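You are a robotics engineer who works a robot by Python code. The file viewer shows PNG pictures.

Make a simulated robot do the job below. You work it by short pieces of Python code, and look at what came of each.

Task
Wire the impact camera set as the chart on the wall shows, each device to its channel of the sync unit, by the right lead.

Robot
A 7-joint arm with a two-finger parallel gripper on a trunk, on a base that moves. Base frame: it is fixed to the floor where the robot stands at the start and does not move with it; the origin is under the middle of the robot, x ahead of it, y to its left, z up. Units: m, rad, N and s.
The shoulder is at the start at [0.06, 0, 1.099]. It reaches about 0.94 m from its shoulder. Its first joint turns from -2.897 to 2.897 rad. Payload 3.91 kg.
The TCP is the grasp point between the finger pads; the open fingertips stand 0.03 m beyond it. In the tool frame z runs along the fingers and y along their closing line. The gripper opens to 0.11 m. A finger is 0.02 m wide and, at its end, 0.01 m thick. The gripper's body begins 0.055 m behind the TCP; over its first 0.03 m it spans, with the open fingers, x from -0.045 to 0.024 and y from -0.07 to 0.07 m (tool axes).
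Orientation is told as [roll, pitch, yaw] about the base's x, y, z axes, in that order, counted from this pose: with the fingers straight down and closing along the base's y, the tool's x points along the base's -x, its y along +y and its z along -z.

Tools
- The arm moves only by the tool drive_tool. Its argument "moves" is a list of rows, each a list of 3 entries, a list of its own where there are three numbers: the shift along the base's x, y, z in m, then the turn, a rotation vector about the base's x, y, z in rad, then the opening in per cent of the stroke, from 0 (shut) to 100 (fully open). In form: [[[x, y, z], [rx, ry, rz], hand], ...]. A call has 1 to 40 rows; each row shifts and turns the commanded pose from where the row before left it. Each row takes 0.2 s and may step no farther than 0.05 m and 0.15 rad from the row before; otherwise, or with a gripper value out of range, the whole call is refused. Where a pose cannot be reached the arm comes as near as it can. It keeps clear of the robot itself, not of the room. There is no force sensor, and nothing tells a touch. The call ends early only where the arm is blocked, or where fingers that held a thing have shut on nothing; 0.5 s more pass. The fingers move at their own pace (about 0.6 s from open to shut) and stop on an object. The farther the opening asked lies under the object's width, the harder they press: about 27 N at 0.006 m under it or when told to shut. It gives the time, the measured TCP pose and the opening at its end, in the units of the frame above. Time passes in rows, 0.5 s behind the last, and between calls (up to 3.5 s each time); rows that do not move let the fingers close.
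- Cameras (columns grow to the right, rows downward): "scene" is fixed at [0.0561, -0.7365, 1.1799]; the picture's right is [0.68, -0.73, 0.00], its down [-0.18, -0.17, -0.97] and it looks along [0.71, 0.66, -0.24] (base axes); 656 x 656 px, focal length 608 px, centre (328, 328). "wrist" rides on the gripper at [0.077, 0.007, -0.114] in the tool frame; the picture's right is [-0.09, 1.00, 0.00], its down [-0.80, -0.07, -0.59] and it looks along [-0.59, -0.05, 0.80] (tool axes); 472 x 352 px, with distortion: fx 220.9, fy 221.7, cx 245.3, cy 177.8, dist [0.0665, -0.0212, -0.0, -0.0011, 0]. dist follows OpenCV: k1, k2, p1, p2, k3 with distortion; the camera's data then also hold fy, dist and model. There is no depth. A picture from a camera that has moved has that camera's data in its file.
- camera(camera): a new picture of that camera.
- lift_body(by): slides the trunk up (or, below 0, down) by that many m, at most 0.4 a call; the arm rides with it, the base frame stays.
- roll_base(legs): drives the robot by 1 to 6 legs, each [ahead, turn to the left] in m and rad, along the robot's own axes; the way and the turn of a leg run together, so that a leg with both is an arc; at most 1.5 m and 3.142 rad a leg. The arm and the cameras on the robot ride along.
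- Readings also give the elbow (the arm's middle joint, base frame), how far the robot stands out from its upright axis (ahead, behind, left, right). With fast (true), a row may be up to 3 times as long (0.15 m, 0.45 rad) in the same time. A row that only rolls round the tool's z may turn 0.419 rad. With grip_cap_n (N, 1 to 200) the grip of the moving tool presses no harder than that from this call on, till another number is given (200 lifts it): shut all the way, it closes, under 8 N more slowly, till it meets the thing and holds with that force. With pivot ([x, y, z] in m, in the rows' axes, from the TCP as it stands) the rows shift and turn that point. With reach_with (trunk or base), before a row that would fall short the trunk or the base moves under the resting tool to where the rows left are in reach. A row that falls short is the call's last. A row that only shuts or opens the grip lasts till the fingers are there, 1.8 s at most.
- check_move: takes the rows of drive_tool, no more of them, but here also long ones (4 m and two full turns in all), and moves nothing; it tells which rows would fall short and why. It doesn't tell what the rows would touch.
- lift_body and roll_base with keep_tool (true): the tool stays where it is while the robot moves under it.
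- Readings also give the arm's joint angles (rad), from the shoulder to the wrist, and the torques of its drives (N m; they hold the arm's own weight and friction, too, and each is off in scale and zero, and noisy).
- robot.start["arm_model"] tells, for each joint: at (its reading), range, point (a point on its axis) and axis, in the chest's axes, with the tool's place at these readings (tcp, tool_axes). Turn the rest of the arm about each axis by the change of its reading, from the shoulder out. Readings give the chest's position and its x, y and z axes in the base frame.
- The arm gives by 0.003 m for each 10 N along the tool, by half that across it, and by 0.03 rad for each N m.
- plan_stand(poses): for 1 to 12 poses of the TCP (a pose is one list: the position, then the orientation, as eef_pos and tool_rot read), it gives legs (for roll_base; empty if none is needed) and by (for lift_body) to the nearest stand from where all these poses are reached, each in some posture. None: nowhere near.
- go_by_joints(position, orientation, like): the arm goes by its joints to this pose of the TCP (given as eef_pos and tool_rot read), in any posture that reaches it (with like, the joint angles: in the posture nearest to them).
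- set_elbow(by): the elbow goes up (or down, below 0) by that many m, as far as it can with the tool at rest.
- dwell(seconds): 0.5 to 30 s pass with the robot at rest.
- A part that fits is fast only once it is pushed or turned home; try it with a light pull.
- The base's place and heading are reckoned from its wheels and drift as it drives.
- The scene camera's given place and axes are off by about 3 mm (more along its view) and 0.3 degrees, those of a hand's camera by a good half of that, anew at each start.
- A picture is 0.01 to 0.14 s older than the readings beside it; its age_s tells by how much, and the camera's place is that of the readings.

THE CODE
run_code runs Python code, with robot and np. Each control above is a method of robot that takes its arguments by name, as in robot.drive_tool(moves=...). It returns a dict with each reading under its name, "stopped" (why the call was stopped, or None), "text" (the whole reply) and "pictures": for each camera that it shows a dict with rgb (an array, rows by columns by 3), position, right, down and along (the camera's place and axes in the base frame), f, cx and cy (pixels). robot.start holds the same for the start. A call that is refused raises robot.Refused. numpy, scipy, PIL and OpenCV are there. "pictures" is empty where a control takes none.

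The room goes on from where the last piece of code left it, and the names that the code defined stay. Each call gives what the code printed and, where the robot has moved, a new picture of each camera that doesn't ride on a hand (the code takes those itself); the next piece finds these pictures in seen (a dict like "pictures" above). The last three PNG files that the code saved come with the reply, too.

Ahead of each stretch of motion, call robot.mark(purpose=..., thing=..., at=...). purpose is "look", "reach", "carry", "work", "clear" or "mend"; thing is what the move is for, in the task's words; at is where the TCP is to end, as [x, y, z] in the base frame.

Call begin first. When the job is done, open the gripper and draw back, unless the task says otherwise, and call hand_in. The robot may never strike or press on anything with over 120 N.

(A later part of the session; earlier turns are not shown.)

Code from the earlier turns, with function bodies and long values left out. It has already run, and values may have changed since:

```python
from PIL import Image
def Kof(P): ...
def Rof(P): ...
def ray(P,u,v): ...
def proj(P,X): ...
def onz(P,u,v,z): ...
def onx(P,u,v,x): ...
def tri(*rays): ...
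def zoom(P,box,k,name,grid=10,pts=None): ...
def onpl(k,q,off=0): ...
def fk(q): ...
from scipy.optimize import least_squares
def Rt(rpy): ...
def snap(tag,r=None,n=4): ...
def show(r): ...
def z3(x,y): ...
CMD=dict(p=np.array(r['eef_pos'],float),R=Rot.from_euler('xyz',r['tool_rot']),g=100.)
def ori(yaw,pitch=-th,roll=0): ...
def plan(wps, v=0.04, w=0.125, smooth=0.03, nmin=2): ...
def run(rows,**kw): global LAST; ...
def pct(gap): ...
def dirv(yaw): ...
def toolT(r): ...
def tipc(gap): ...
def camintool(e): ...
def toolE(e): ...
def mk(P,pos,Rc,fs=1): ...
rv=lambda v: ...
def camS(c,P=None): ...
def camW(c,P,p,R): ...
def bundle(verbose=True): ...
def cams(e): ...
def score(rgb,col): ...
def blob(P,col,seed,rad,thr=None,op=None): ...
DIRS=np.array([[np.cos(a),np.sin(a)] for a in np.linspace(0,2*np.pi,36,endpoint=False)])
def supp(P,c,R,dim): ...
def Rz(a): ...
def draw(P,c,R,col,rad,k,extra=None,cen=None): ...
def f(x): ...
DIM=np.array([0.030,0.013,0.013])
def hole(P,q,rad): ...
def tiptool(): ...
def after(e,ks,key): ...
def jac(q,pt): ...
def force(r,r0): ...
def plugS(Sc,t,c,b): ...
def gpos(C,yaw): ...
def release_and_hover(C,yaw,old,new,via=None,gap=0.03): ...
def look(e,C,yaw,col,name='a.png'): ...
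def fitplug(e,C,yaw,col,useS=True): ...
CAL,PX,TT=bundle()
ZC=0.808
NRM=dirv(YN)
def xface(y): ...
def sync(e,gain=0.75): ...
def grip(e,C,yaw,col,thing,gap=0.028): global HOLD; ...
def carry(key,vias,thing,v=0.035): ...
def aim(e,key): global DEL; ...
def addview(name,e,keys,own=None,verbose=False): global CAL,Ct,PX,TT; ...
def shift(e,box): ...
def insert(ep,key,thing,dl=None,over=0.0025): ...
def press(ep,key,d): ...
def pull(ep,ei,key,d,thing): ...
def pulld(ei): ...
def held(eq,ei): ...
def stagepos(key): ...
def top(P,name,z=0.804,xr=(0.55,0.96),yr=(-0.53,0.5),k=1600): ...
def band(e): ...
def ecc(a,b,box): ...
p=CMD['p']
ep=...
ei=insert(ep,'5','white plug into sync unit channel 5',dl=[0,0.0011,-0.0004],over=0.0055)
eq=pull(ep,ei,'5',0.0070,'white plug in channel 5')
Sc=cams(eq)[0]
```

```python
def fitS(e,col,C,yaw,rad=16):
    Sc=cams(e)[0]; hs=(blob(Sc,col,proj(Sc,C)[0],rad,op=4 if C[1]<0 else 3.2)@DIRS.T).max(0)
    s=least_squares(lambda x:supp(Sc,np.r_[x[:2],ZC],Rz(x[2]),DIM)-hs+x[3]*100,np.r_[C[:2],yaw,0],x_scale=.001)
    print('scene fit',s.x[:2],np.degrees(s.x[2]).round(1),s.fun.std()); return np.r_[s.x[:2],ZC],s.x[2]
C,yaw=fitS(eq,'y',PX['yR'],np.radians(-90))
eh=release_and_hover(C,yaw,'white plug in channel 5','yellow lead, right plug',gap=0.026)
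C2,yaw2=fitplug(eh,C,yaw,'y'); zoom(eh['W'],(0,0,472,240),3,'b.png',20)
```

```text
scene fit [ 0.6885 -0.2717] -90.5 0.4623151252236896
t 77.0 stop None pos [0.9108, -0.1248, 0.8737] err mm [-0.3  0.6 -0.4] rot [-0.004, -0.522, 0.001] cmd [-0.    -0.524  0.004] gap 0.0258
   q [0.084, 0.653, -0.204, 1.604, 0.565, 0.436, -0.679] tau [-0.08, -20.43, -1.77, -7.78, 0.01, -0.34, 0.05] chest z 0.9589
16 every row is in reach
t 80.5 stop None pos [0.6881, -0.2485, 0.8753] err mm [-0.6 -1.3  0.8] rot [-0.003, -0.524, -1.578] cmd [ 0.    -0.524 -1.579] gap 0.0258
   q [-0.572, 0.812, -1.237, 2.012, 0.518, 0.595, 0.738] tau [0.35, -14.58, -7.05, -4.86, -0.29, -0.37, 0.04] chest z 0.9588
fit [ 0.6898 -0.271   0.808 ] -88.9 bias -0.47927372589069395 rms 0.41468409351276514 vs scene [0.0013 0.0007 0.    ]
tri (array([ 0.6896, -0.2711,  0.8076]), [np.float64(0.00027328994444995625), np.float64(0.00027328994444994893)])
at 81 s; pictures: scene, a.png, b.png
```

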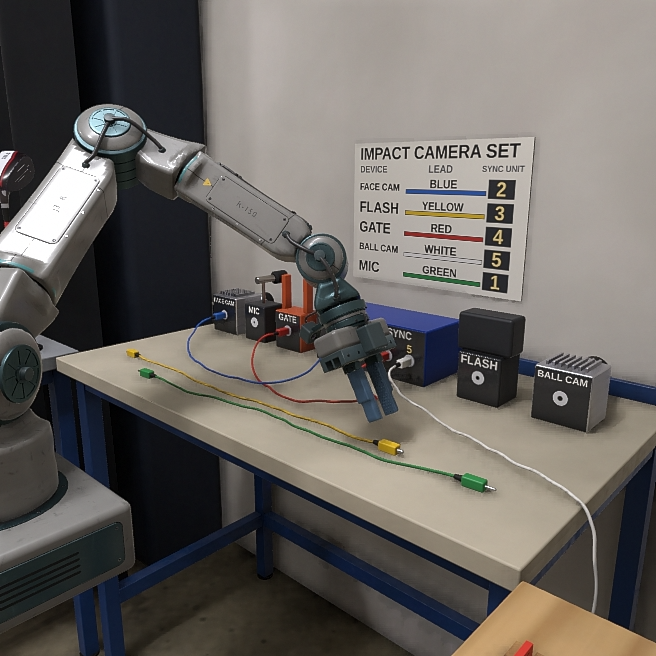

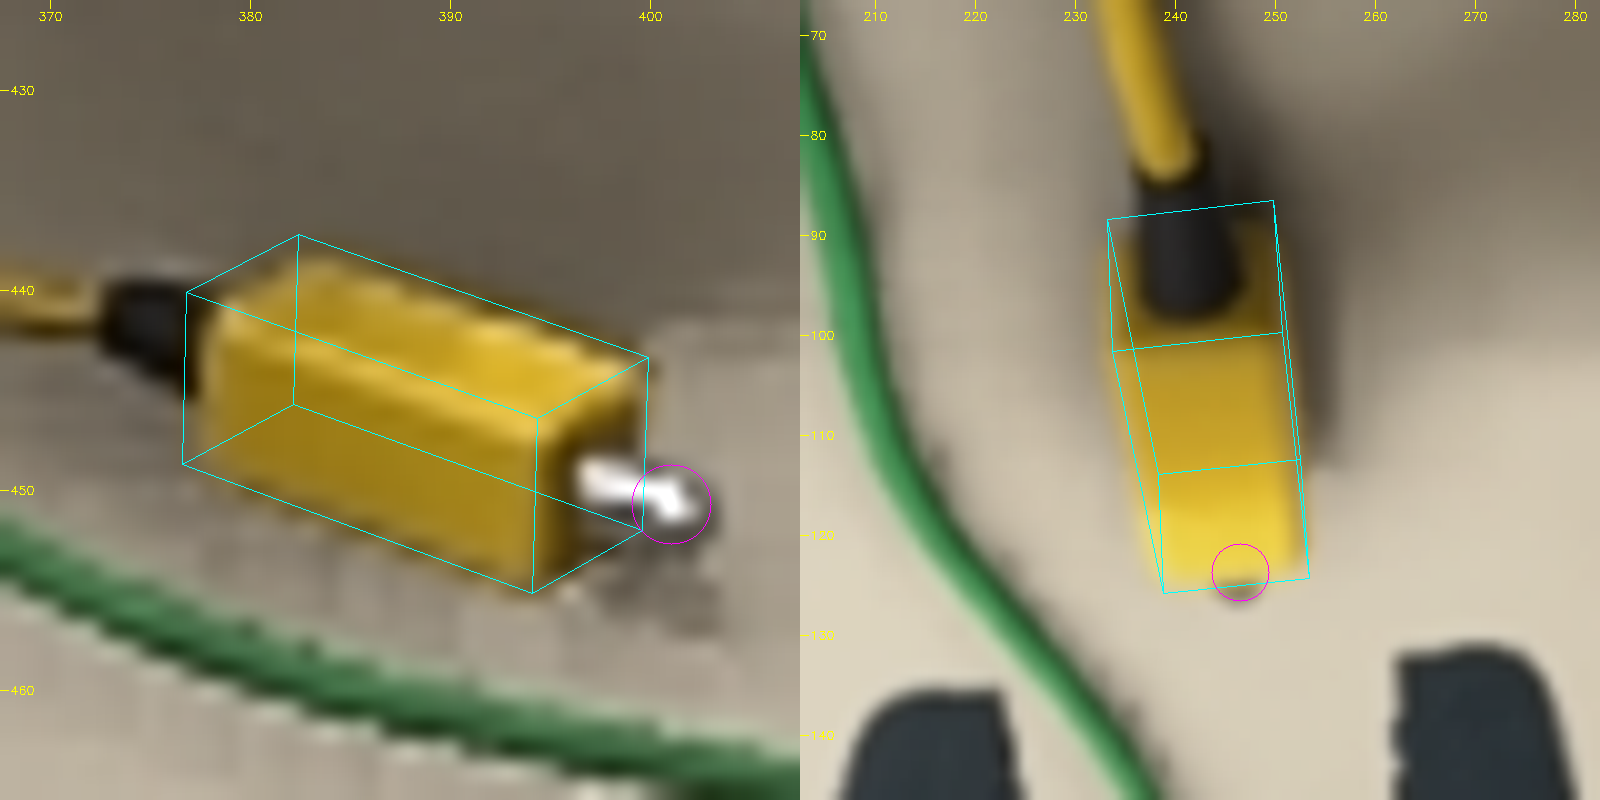

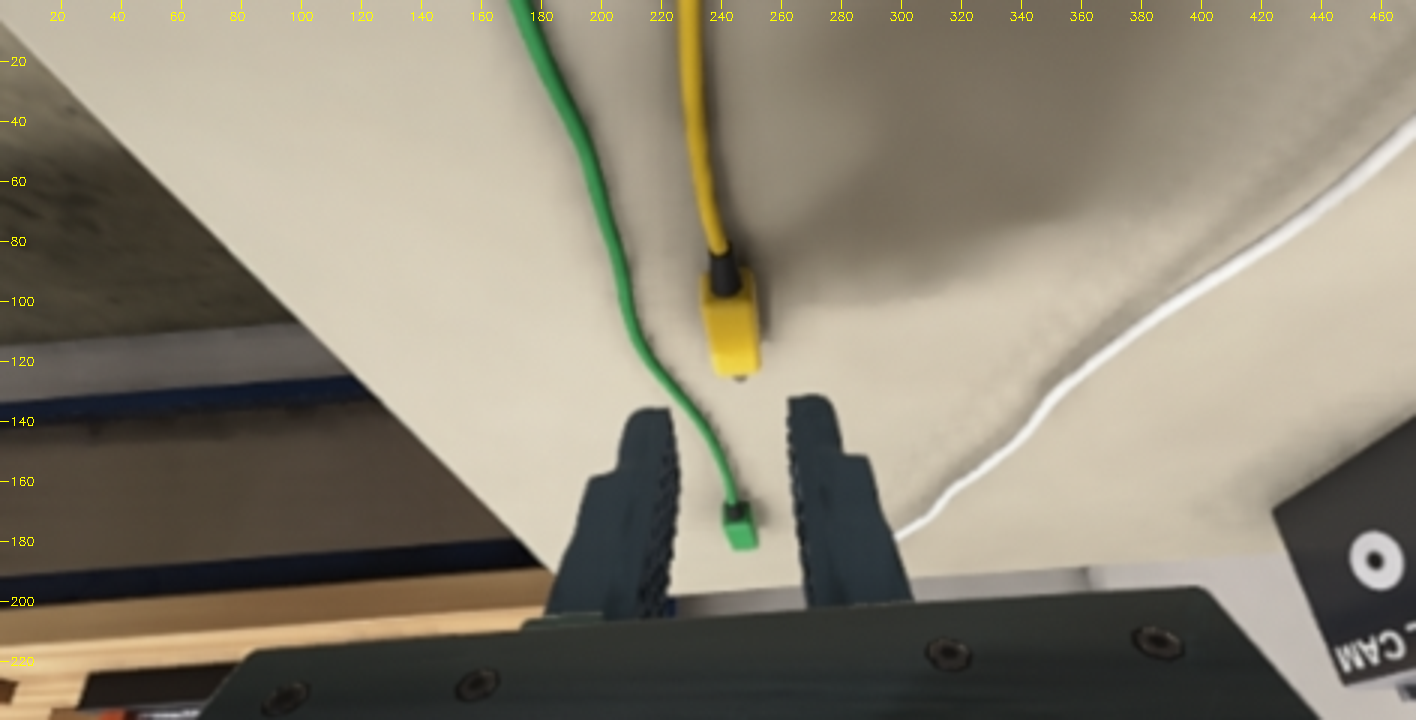

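```python
hb=hole(eh['W'],z3(1376,560),5); print(hb); addview('hy',eh,[],('ball',hb))
def sync(e,gain=0.35):
    CMD['p']=CMD['p']+gain*(toolE(e)[0]-CMD['p'])
ZG=0.8348
eg=grip(eh,np.array([0.6895,-0.2713,ZC]),np.radians(-89),'y','yellow lead, right plug',gap=0.026)
p=CMD['p']
ep=carry('flash',[(p+[0.008,0,0.045],-84),([0.79,-0.255,0.895],-35)],'yellow lead to the flash',v=0.03)
```

```text
[457.894  186.4022]
{'1': array([0.9378, 0.0735, 0.845 ]), '2': array([0.9379, 0.0236, 0.845 ]), '3': array([ 0.9378, -0.0265,  0.8451]), '4': array([ 0.9379, -0.0765,  0.8451]), '5': array([ 0.9378, -0.1264,  0.8451]), 'flash': array([ 0.9381, -0.2661,  0.8451]), 'gate': array([0.9372, 0.1934, 0.845 ]), 'mic': array([0.9372, 0.3034, 0.8451]), 'face': array([0.9373, 0.4132, 0.8451]), 'ball': array([ 0.9379, -0.4059,  0.8451])}
t 82.3 stop None pos [0.6878, -0.2602, 0.8329] err mm [-1.5 -1.4 -1.9] rot [-0.003, -0.526, -1.553] cmd [ 0.    -0.524 -1.553] gap 0.0129
   q [-0.476, 0.843, -1.121, 2.026, 0.567, 0.487, 0.693] tau [0.42, -15.43, -6.73, -4.82, -0.23, -0.35, 0.01] chest z 0.9588
in tool [0.0029 0.0016 0.028 ]
16 every row is in reach
t 85.9 stop None pos [0.8913, -0.2685, 0.8686] err mm [-0.8 -2.2 -2.2] rot [0.002, -0.525, -0.002] cmd [-0.    -0.524  0.004] gap 0.0129
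   q [0.45, 0.721, -0.037, 1.471, 0.524, 0.534, -0.873] tau [0.01, -22.83, -0.67, -7.32, 0.17, -0.43, 0.03] chest z 0.9592
dist 0.0107 pred px [249.3787 166.9554] hole px [247.5696 166.0958] axis px [246.7711 165.5725] tip px [245.5392 158.0966]
corr by picture [-0.0087  0.66    0.5618] by model [-0.0087  2.1654  1.5112]
at 86 s; pictures: scene, g.png, a.png, b.png
```

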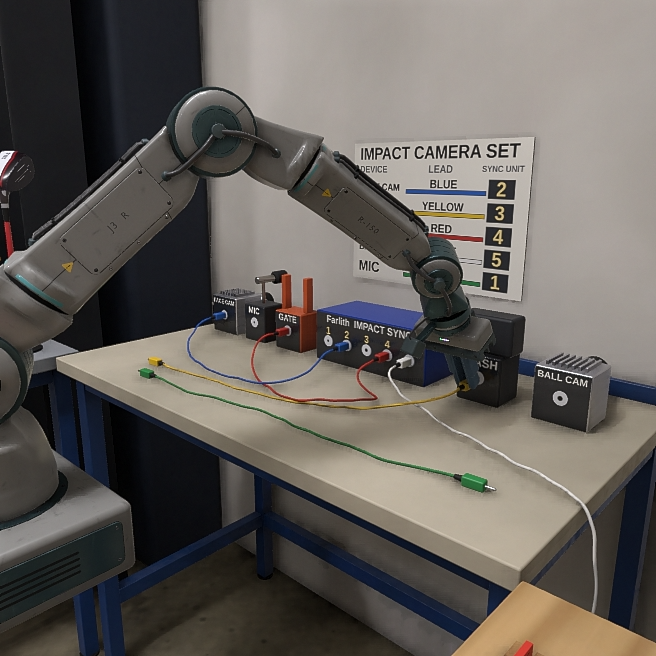

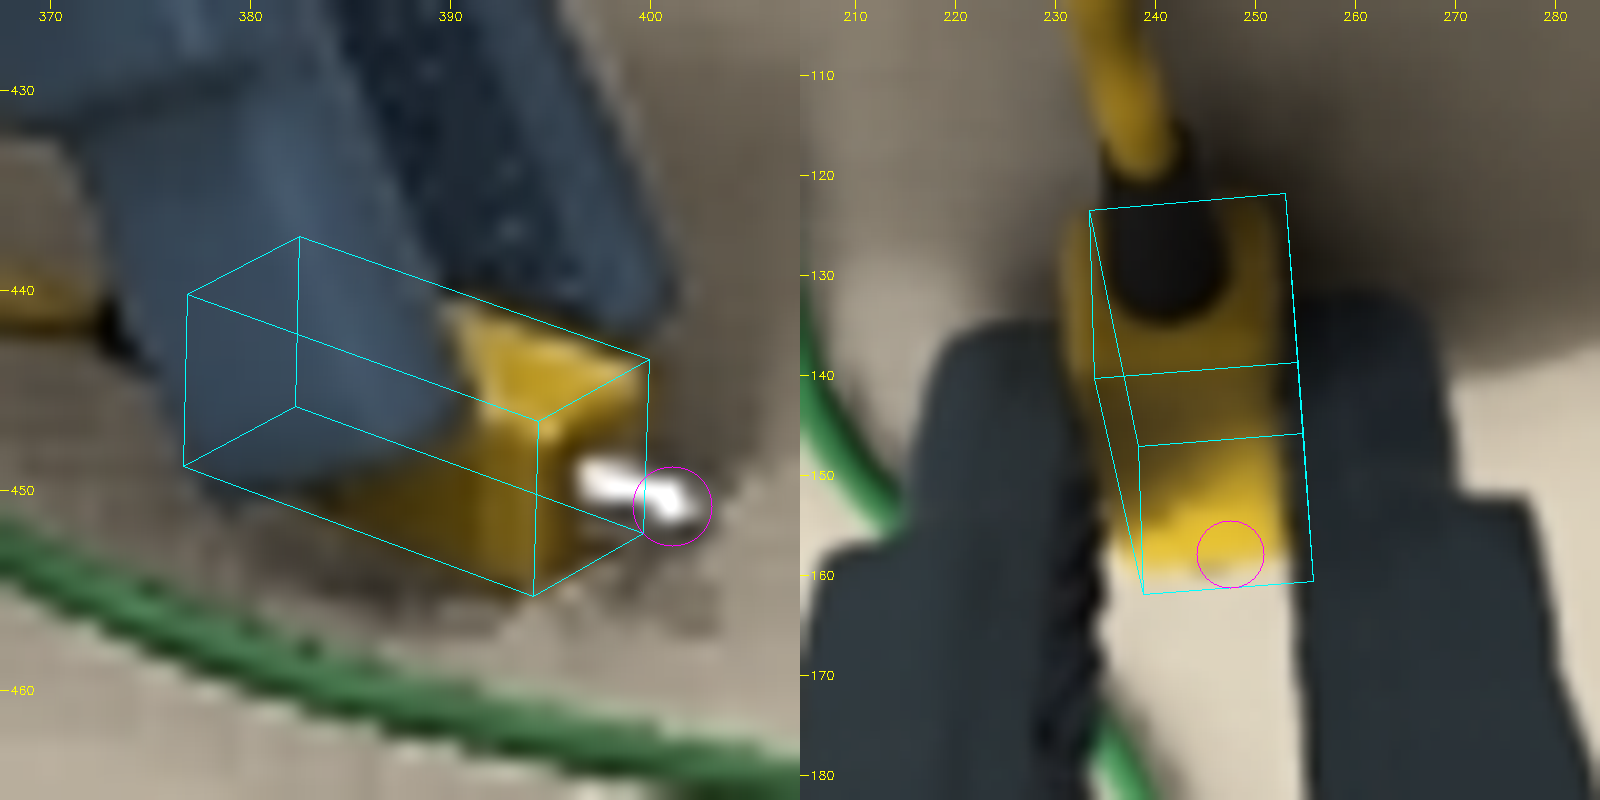

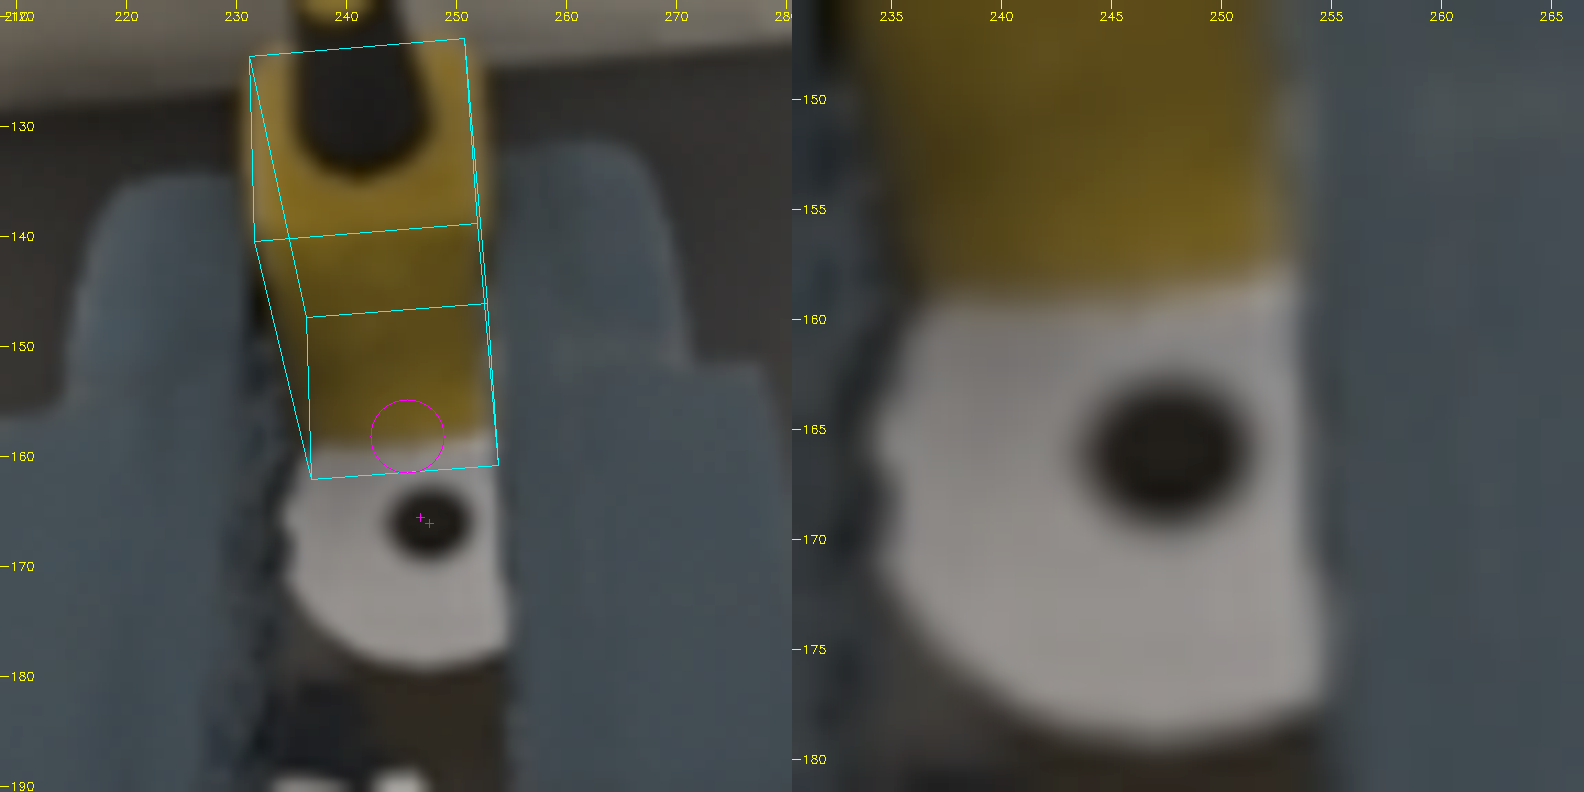

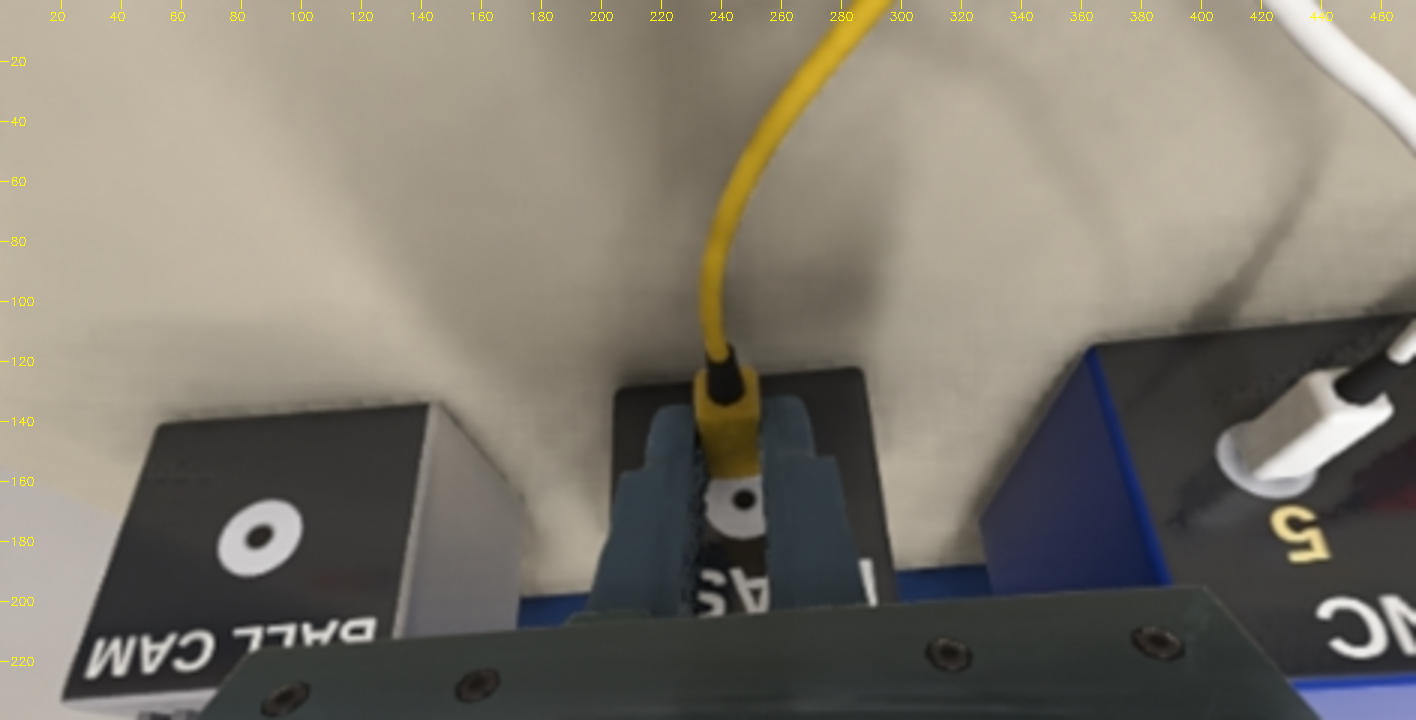

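```python
ei=insert(ep,'flash','yellow plug into the flash',dl=[0,0.0008,0.0015],over=0.0055)
print(band(ei))
```

```text
t 87.8 stop None pos [0.9111, -0.2667, 0.8745] err mm [-6.7 -1.3  2.2] rot [0.005, -0.513, 0.0] cmd [-0.    -0.524  0.004] gap 0.0129
   q [0.414, 0.766, -0.07, 1.372, 0.496, 0.593, -0.813] tau [-1.57, -23.54, 0.8, -12.41, 0.98, -2.47, 0.05] chest z 0.9591
F [11.9 -2.2  1. ]
tool [ 0.9114 -0.2668  0.8734] plug face to socket mm [ 0.5  0.6 -2.3]
(np.float64(159.1), np.float64(165.48), np.float64(6.38))
at 88 s; pictures: scene, a.png, b.png
```

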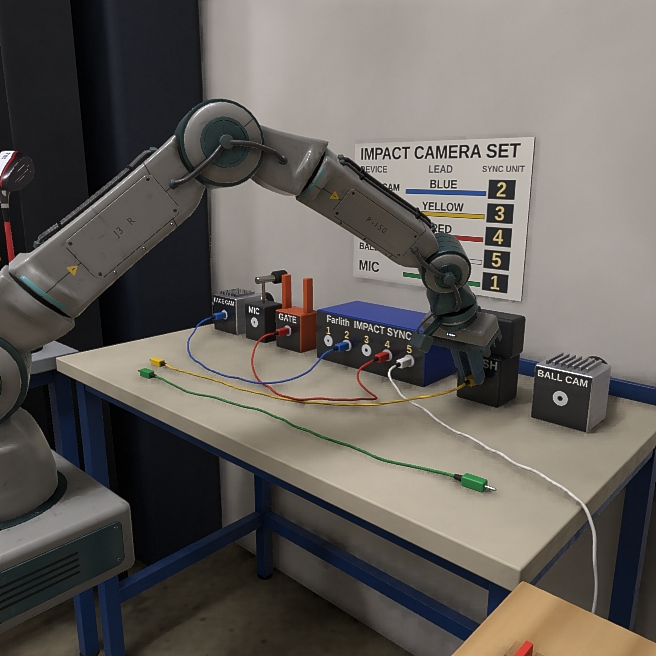

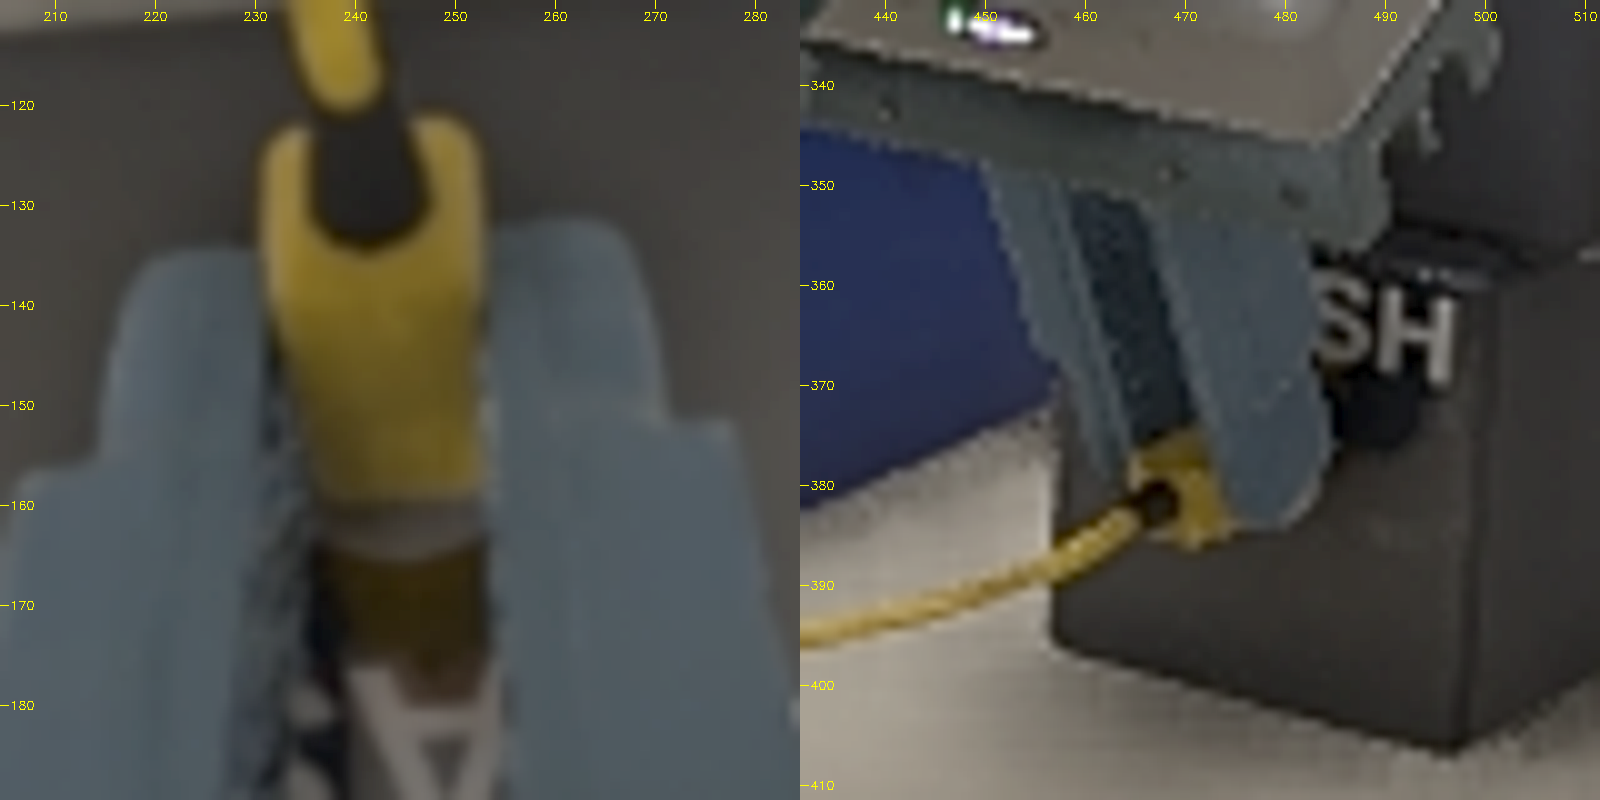

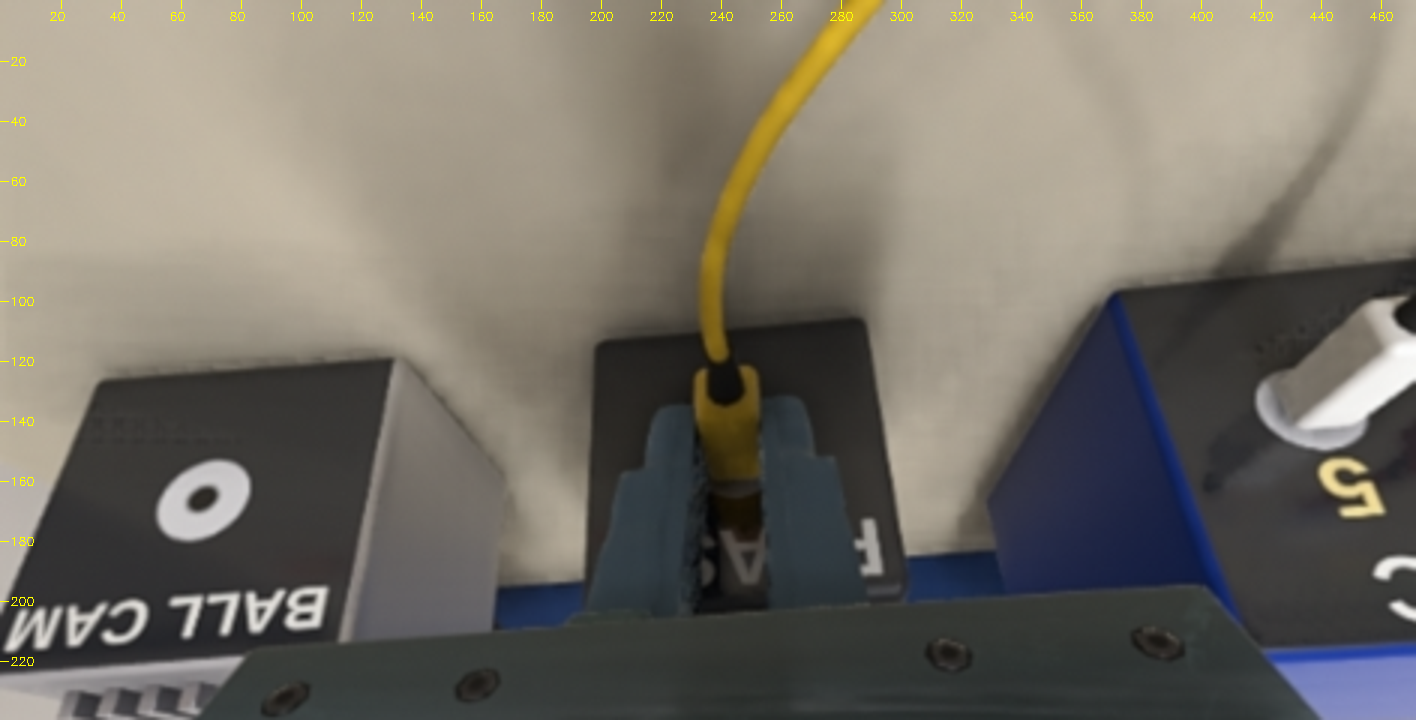

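```python
eq=pull(ep,ei,'flash',0.0078,'yellow plug in the flash'); print(held(eq,ei),band(eq))
Sc=cams(eq)[0]; top(Sc,'b.png')
C,yaw=fitS(eq,'y',onz(Sc,157,362.5,ZC),np.radians(92),12)
Image.fromarray(draw(Sc,C,Rz(yaw),'y',30,14)).save('a.png')
```

```text
t 88.8 stop None pos [0.9108, -0.2664, 0.8741] err mm [ 0.8 -1.   1.8] rot [0.0, -0.525, 0.001] cmd [-0.    -0.524  0.004] gap 0.0129
   q [0.421, 0.757, -0.059, 1.393, 0.504, 0.567, -0.827] tau [0.26, -22.67, 0.23, -7.01, 0.21, 0.09, -0.04] chest z 0.9595
F [-2.2  1.5  1.1] moved mm [-0.2  0.3 -0.4]
tool [ 0.9113 -0.2666  0.8731] plug face to socket mm [ 0.3  0.5 -2.3]
False (np.float64(159.04), np.float64(165.54), np.float64(6.5))
scene fit [0.683  0.3039] 87.6 0.42999750582032714
at 89 s; pictures: scene, b.png, a.png
```

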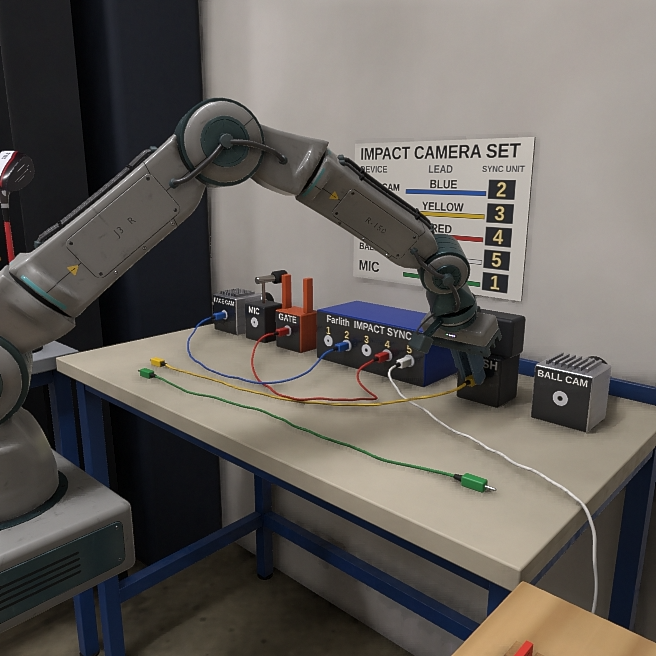

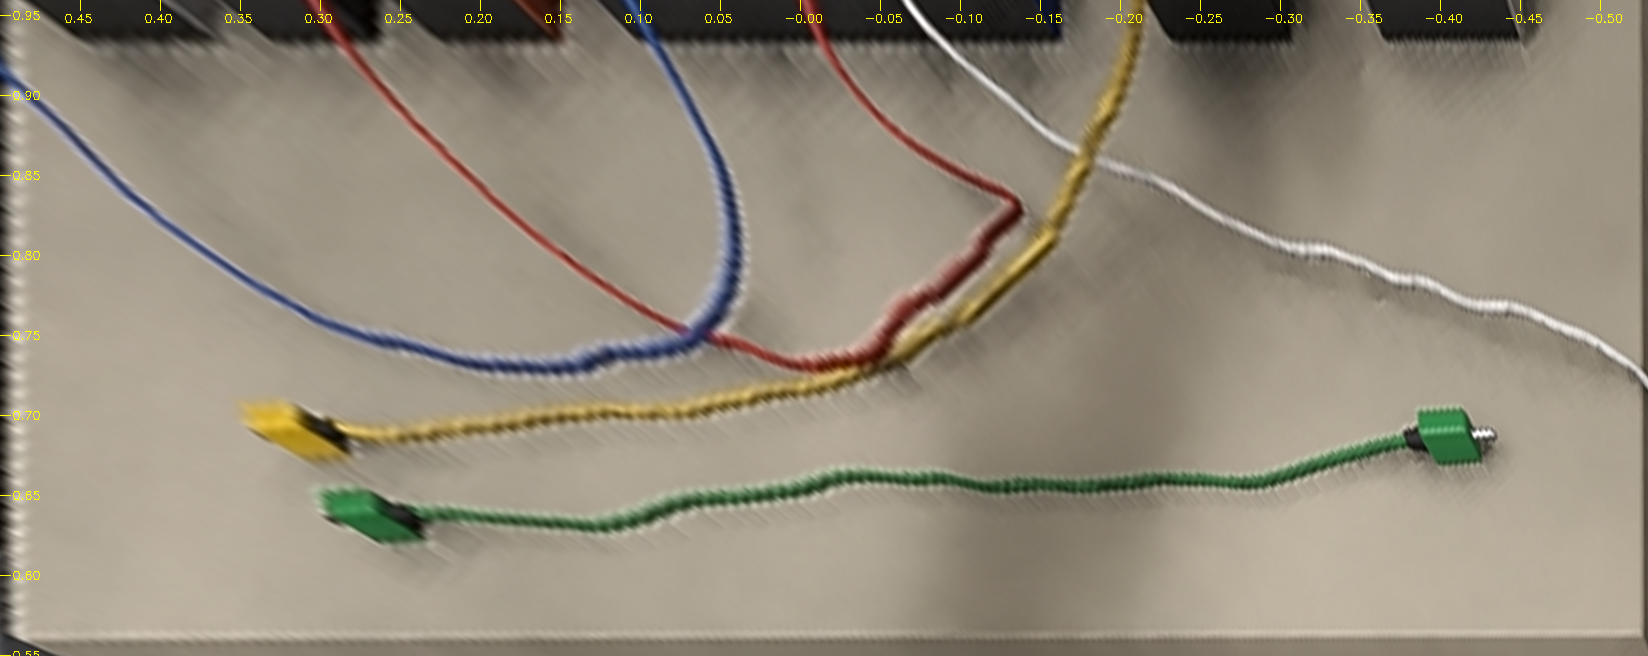

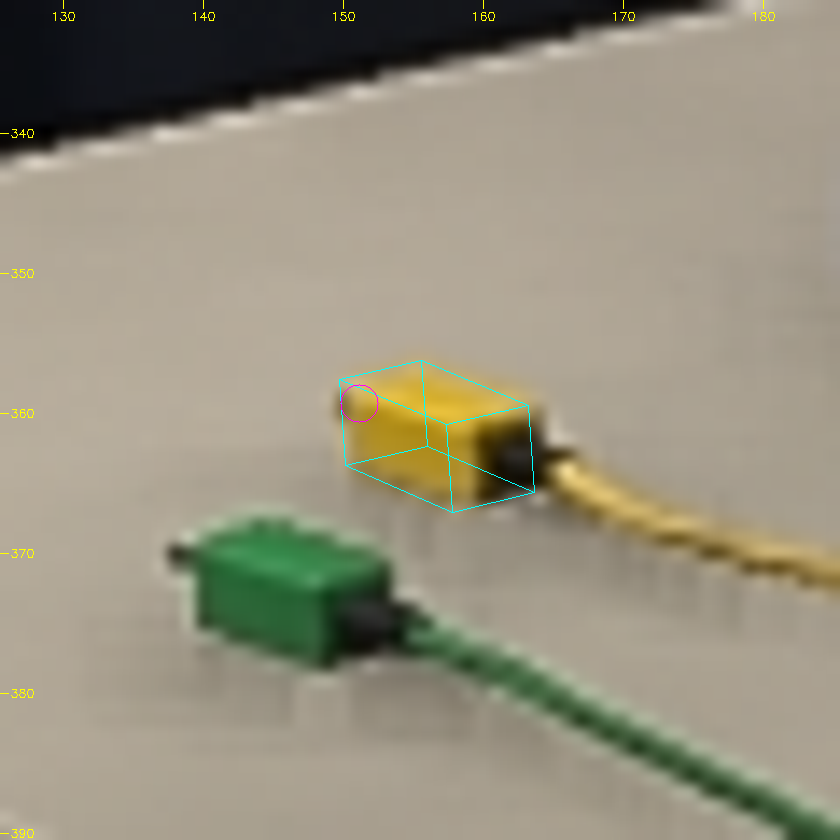

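```python
def pulld(ei): return (ei['F'][0]+5)*0.00047
r=run([[(-NRM*0.0011).tolist(),[0,0,0],0]]); eq=snap('pull flash',r); eq['F']=force(r,ep['r']); print(eq['F'],band(eq),toolE(eq)[0])
if held(eq,ei):
    C,yaw=plugS(Sc,(149.7,359.7),(157,361.8),(165,364)); yaw=np.radians(95)
    eh=release_and_hover(C,yaw,'yellow plug in the flash','yellow lead, left plug',gap=0.027)
    C2,yaw2=fitplug(eh,C,yaw,'y'); zoom(eh['W'],(0,0,472,240),3,'b.png',20)
```

```text
t 89.2 stop None pos [0.9107, -0.2664, 0.874] err mm [ 1.8 -1.   1.7] rot [0.0, -0.528, 0.0] cmd [-0.    -0.524  0.004] gap 0.0129
   q [0.422, 0.756, -0.056, 1.396, 0.506, 0.564, -0.831] tau [0.68, -22.37, -0.65, -6.0, 0.02, 0.32, -0.05] chest z 0.9595
[-4.1  1.2  0.4] (np.float64(158.92), np.float64(165.56), np.float64(6.64)) [ 0.9108 -0.2662  0.8733]
plug [0.6827 0.3022 0.808 ] 96.4
t 90.0 stop None pos [0.9113, -0.2653, 0.8718] err mm [ 0.9  0.1 -0.5] rot [0.0, -0.528, 0.0] cmd [-0.    -0.524  0.004] gap 0.0269
   q [0.424, 0.757, -0.054, 1.396, 0.508, 0.562, -0.831] tau [0.41, -22.17, -0.53, -7.9, 0.11, -0.25, 0.04] chest z 0.9595
18 every row is in reach
t 94.0 stop None pos [0.6847, 0.2765, 0.8736] err mm [-0.1 -1.3 -1.2] rot [0.0, -0.527, 1.657] cmd [-0.    -0.524  1.658] gap 0.0269
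   q [0.084, 0.51, 0.592, 1.965, 0.396, 0.599, -1.552] tau [0.72, -15.48, 2.86, -6.2, 0.35, -0.03, -0.06] chest z 0.9596
fit [0.6838 0.3052 0.808 ] 94.1 bias -0.47796534623692566 rms 0.3670146827832373 vs scene [0.0012 0.003  0.    ]
tri (array([0.6841, 0.3053, 0.8074]), [np.float64(0.0005154169642693239), np.float64(0.0005154169642691998)])
at 94 s; pictures: scene, a.png, b.png
```

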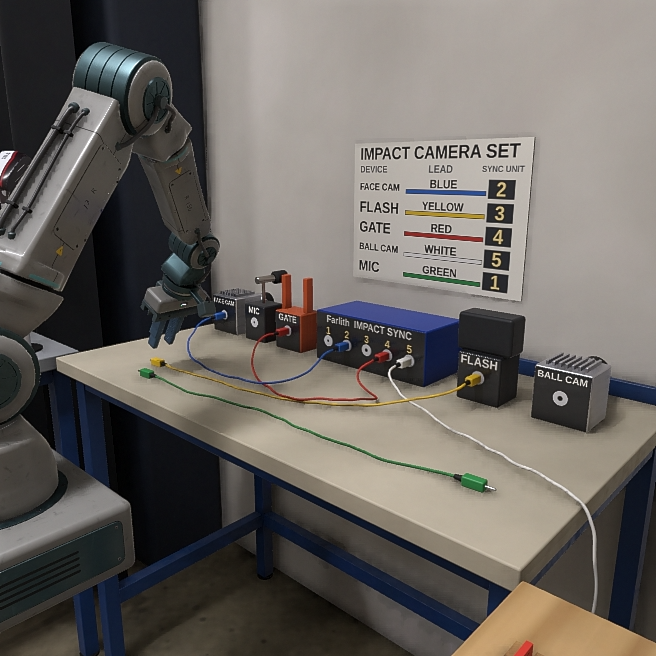

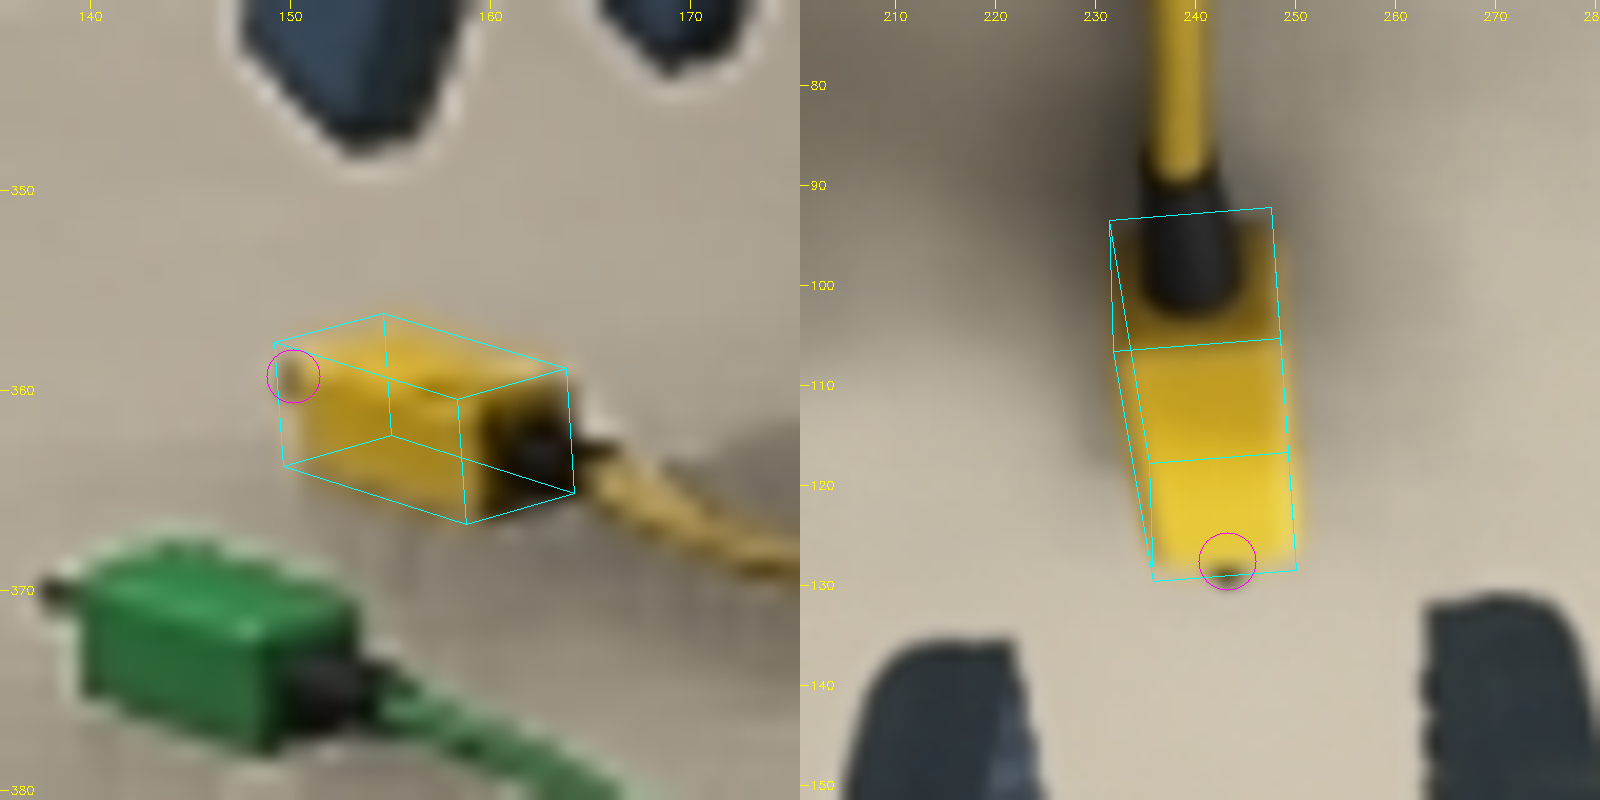

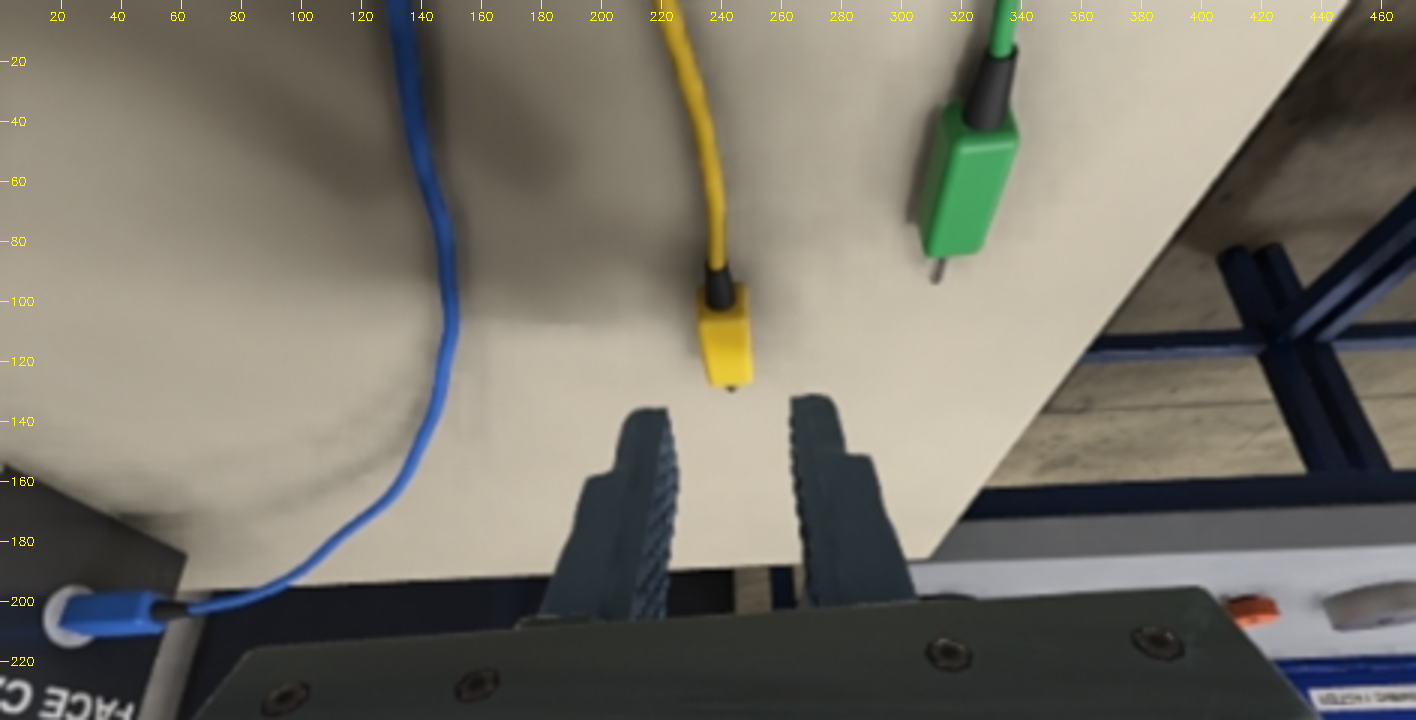

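```python
eg=grip(eh,np.array([0.6838,0.3050,ZC]),np.radians(94.1),'y','yellow lead, left plug',gap=0.027)
p=CMD['p']
ep=carry('3',[(p+[0.003,-0.008,0.055],90),([0.765,0.13,0.915],45),([0.835,-0.015,0.895],4)],'yellow lead to sync unit channel 3')
```

```text
t 95.8 stop None pos [0.6836, 0.2916, 0.8325] err mm [-1.1 -0.9 -2.3] rot [-0.001, -0.527, 1.638] cmd [-0.    -0.524  1.642] gap 0.0128
   q [0.038, 0.6, 0.579, 1.976, 0.386, 0.482, -1.543] tau [0.62, -15.59, 2.97, -5.34, 0.22, -0.07, -0.05] chest z 0.9596
in tool [ 0.0018 -0.0004  0.0281]
18 every row is in reach
t 99.7 stop None pos [0.8903, -0.0277, 0.87] err mm [-0.5 -1.  -0.3] rot [-0.002, -0.522, 0.01] cmd [-0.    -0.524  0.004] gap 0.0128
   q [-0.096, 0.581, -0.201, 1.749, 0.435, 0.323, -0.433] tau [-0.46, -19.89, -1.43, -7.36, 0.04, -0.52, 0.02] chest z 0.9596
dist 0.0108 pred px [247.1954 167.2479] hole px [247.9529 167.3231] axis px [246.7642 166.6001] tip px [245.653  159.1408]
corr by picture [-0.0014  0.9914  0.7706] by model [-0.0014  0.3425  0.6485]
at 100 s; pictures: scene, g.png, a.png, b.png
```

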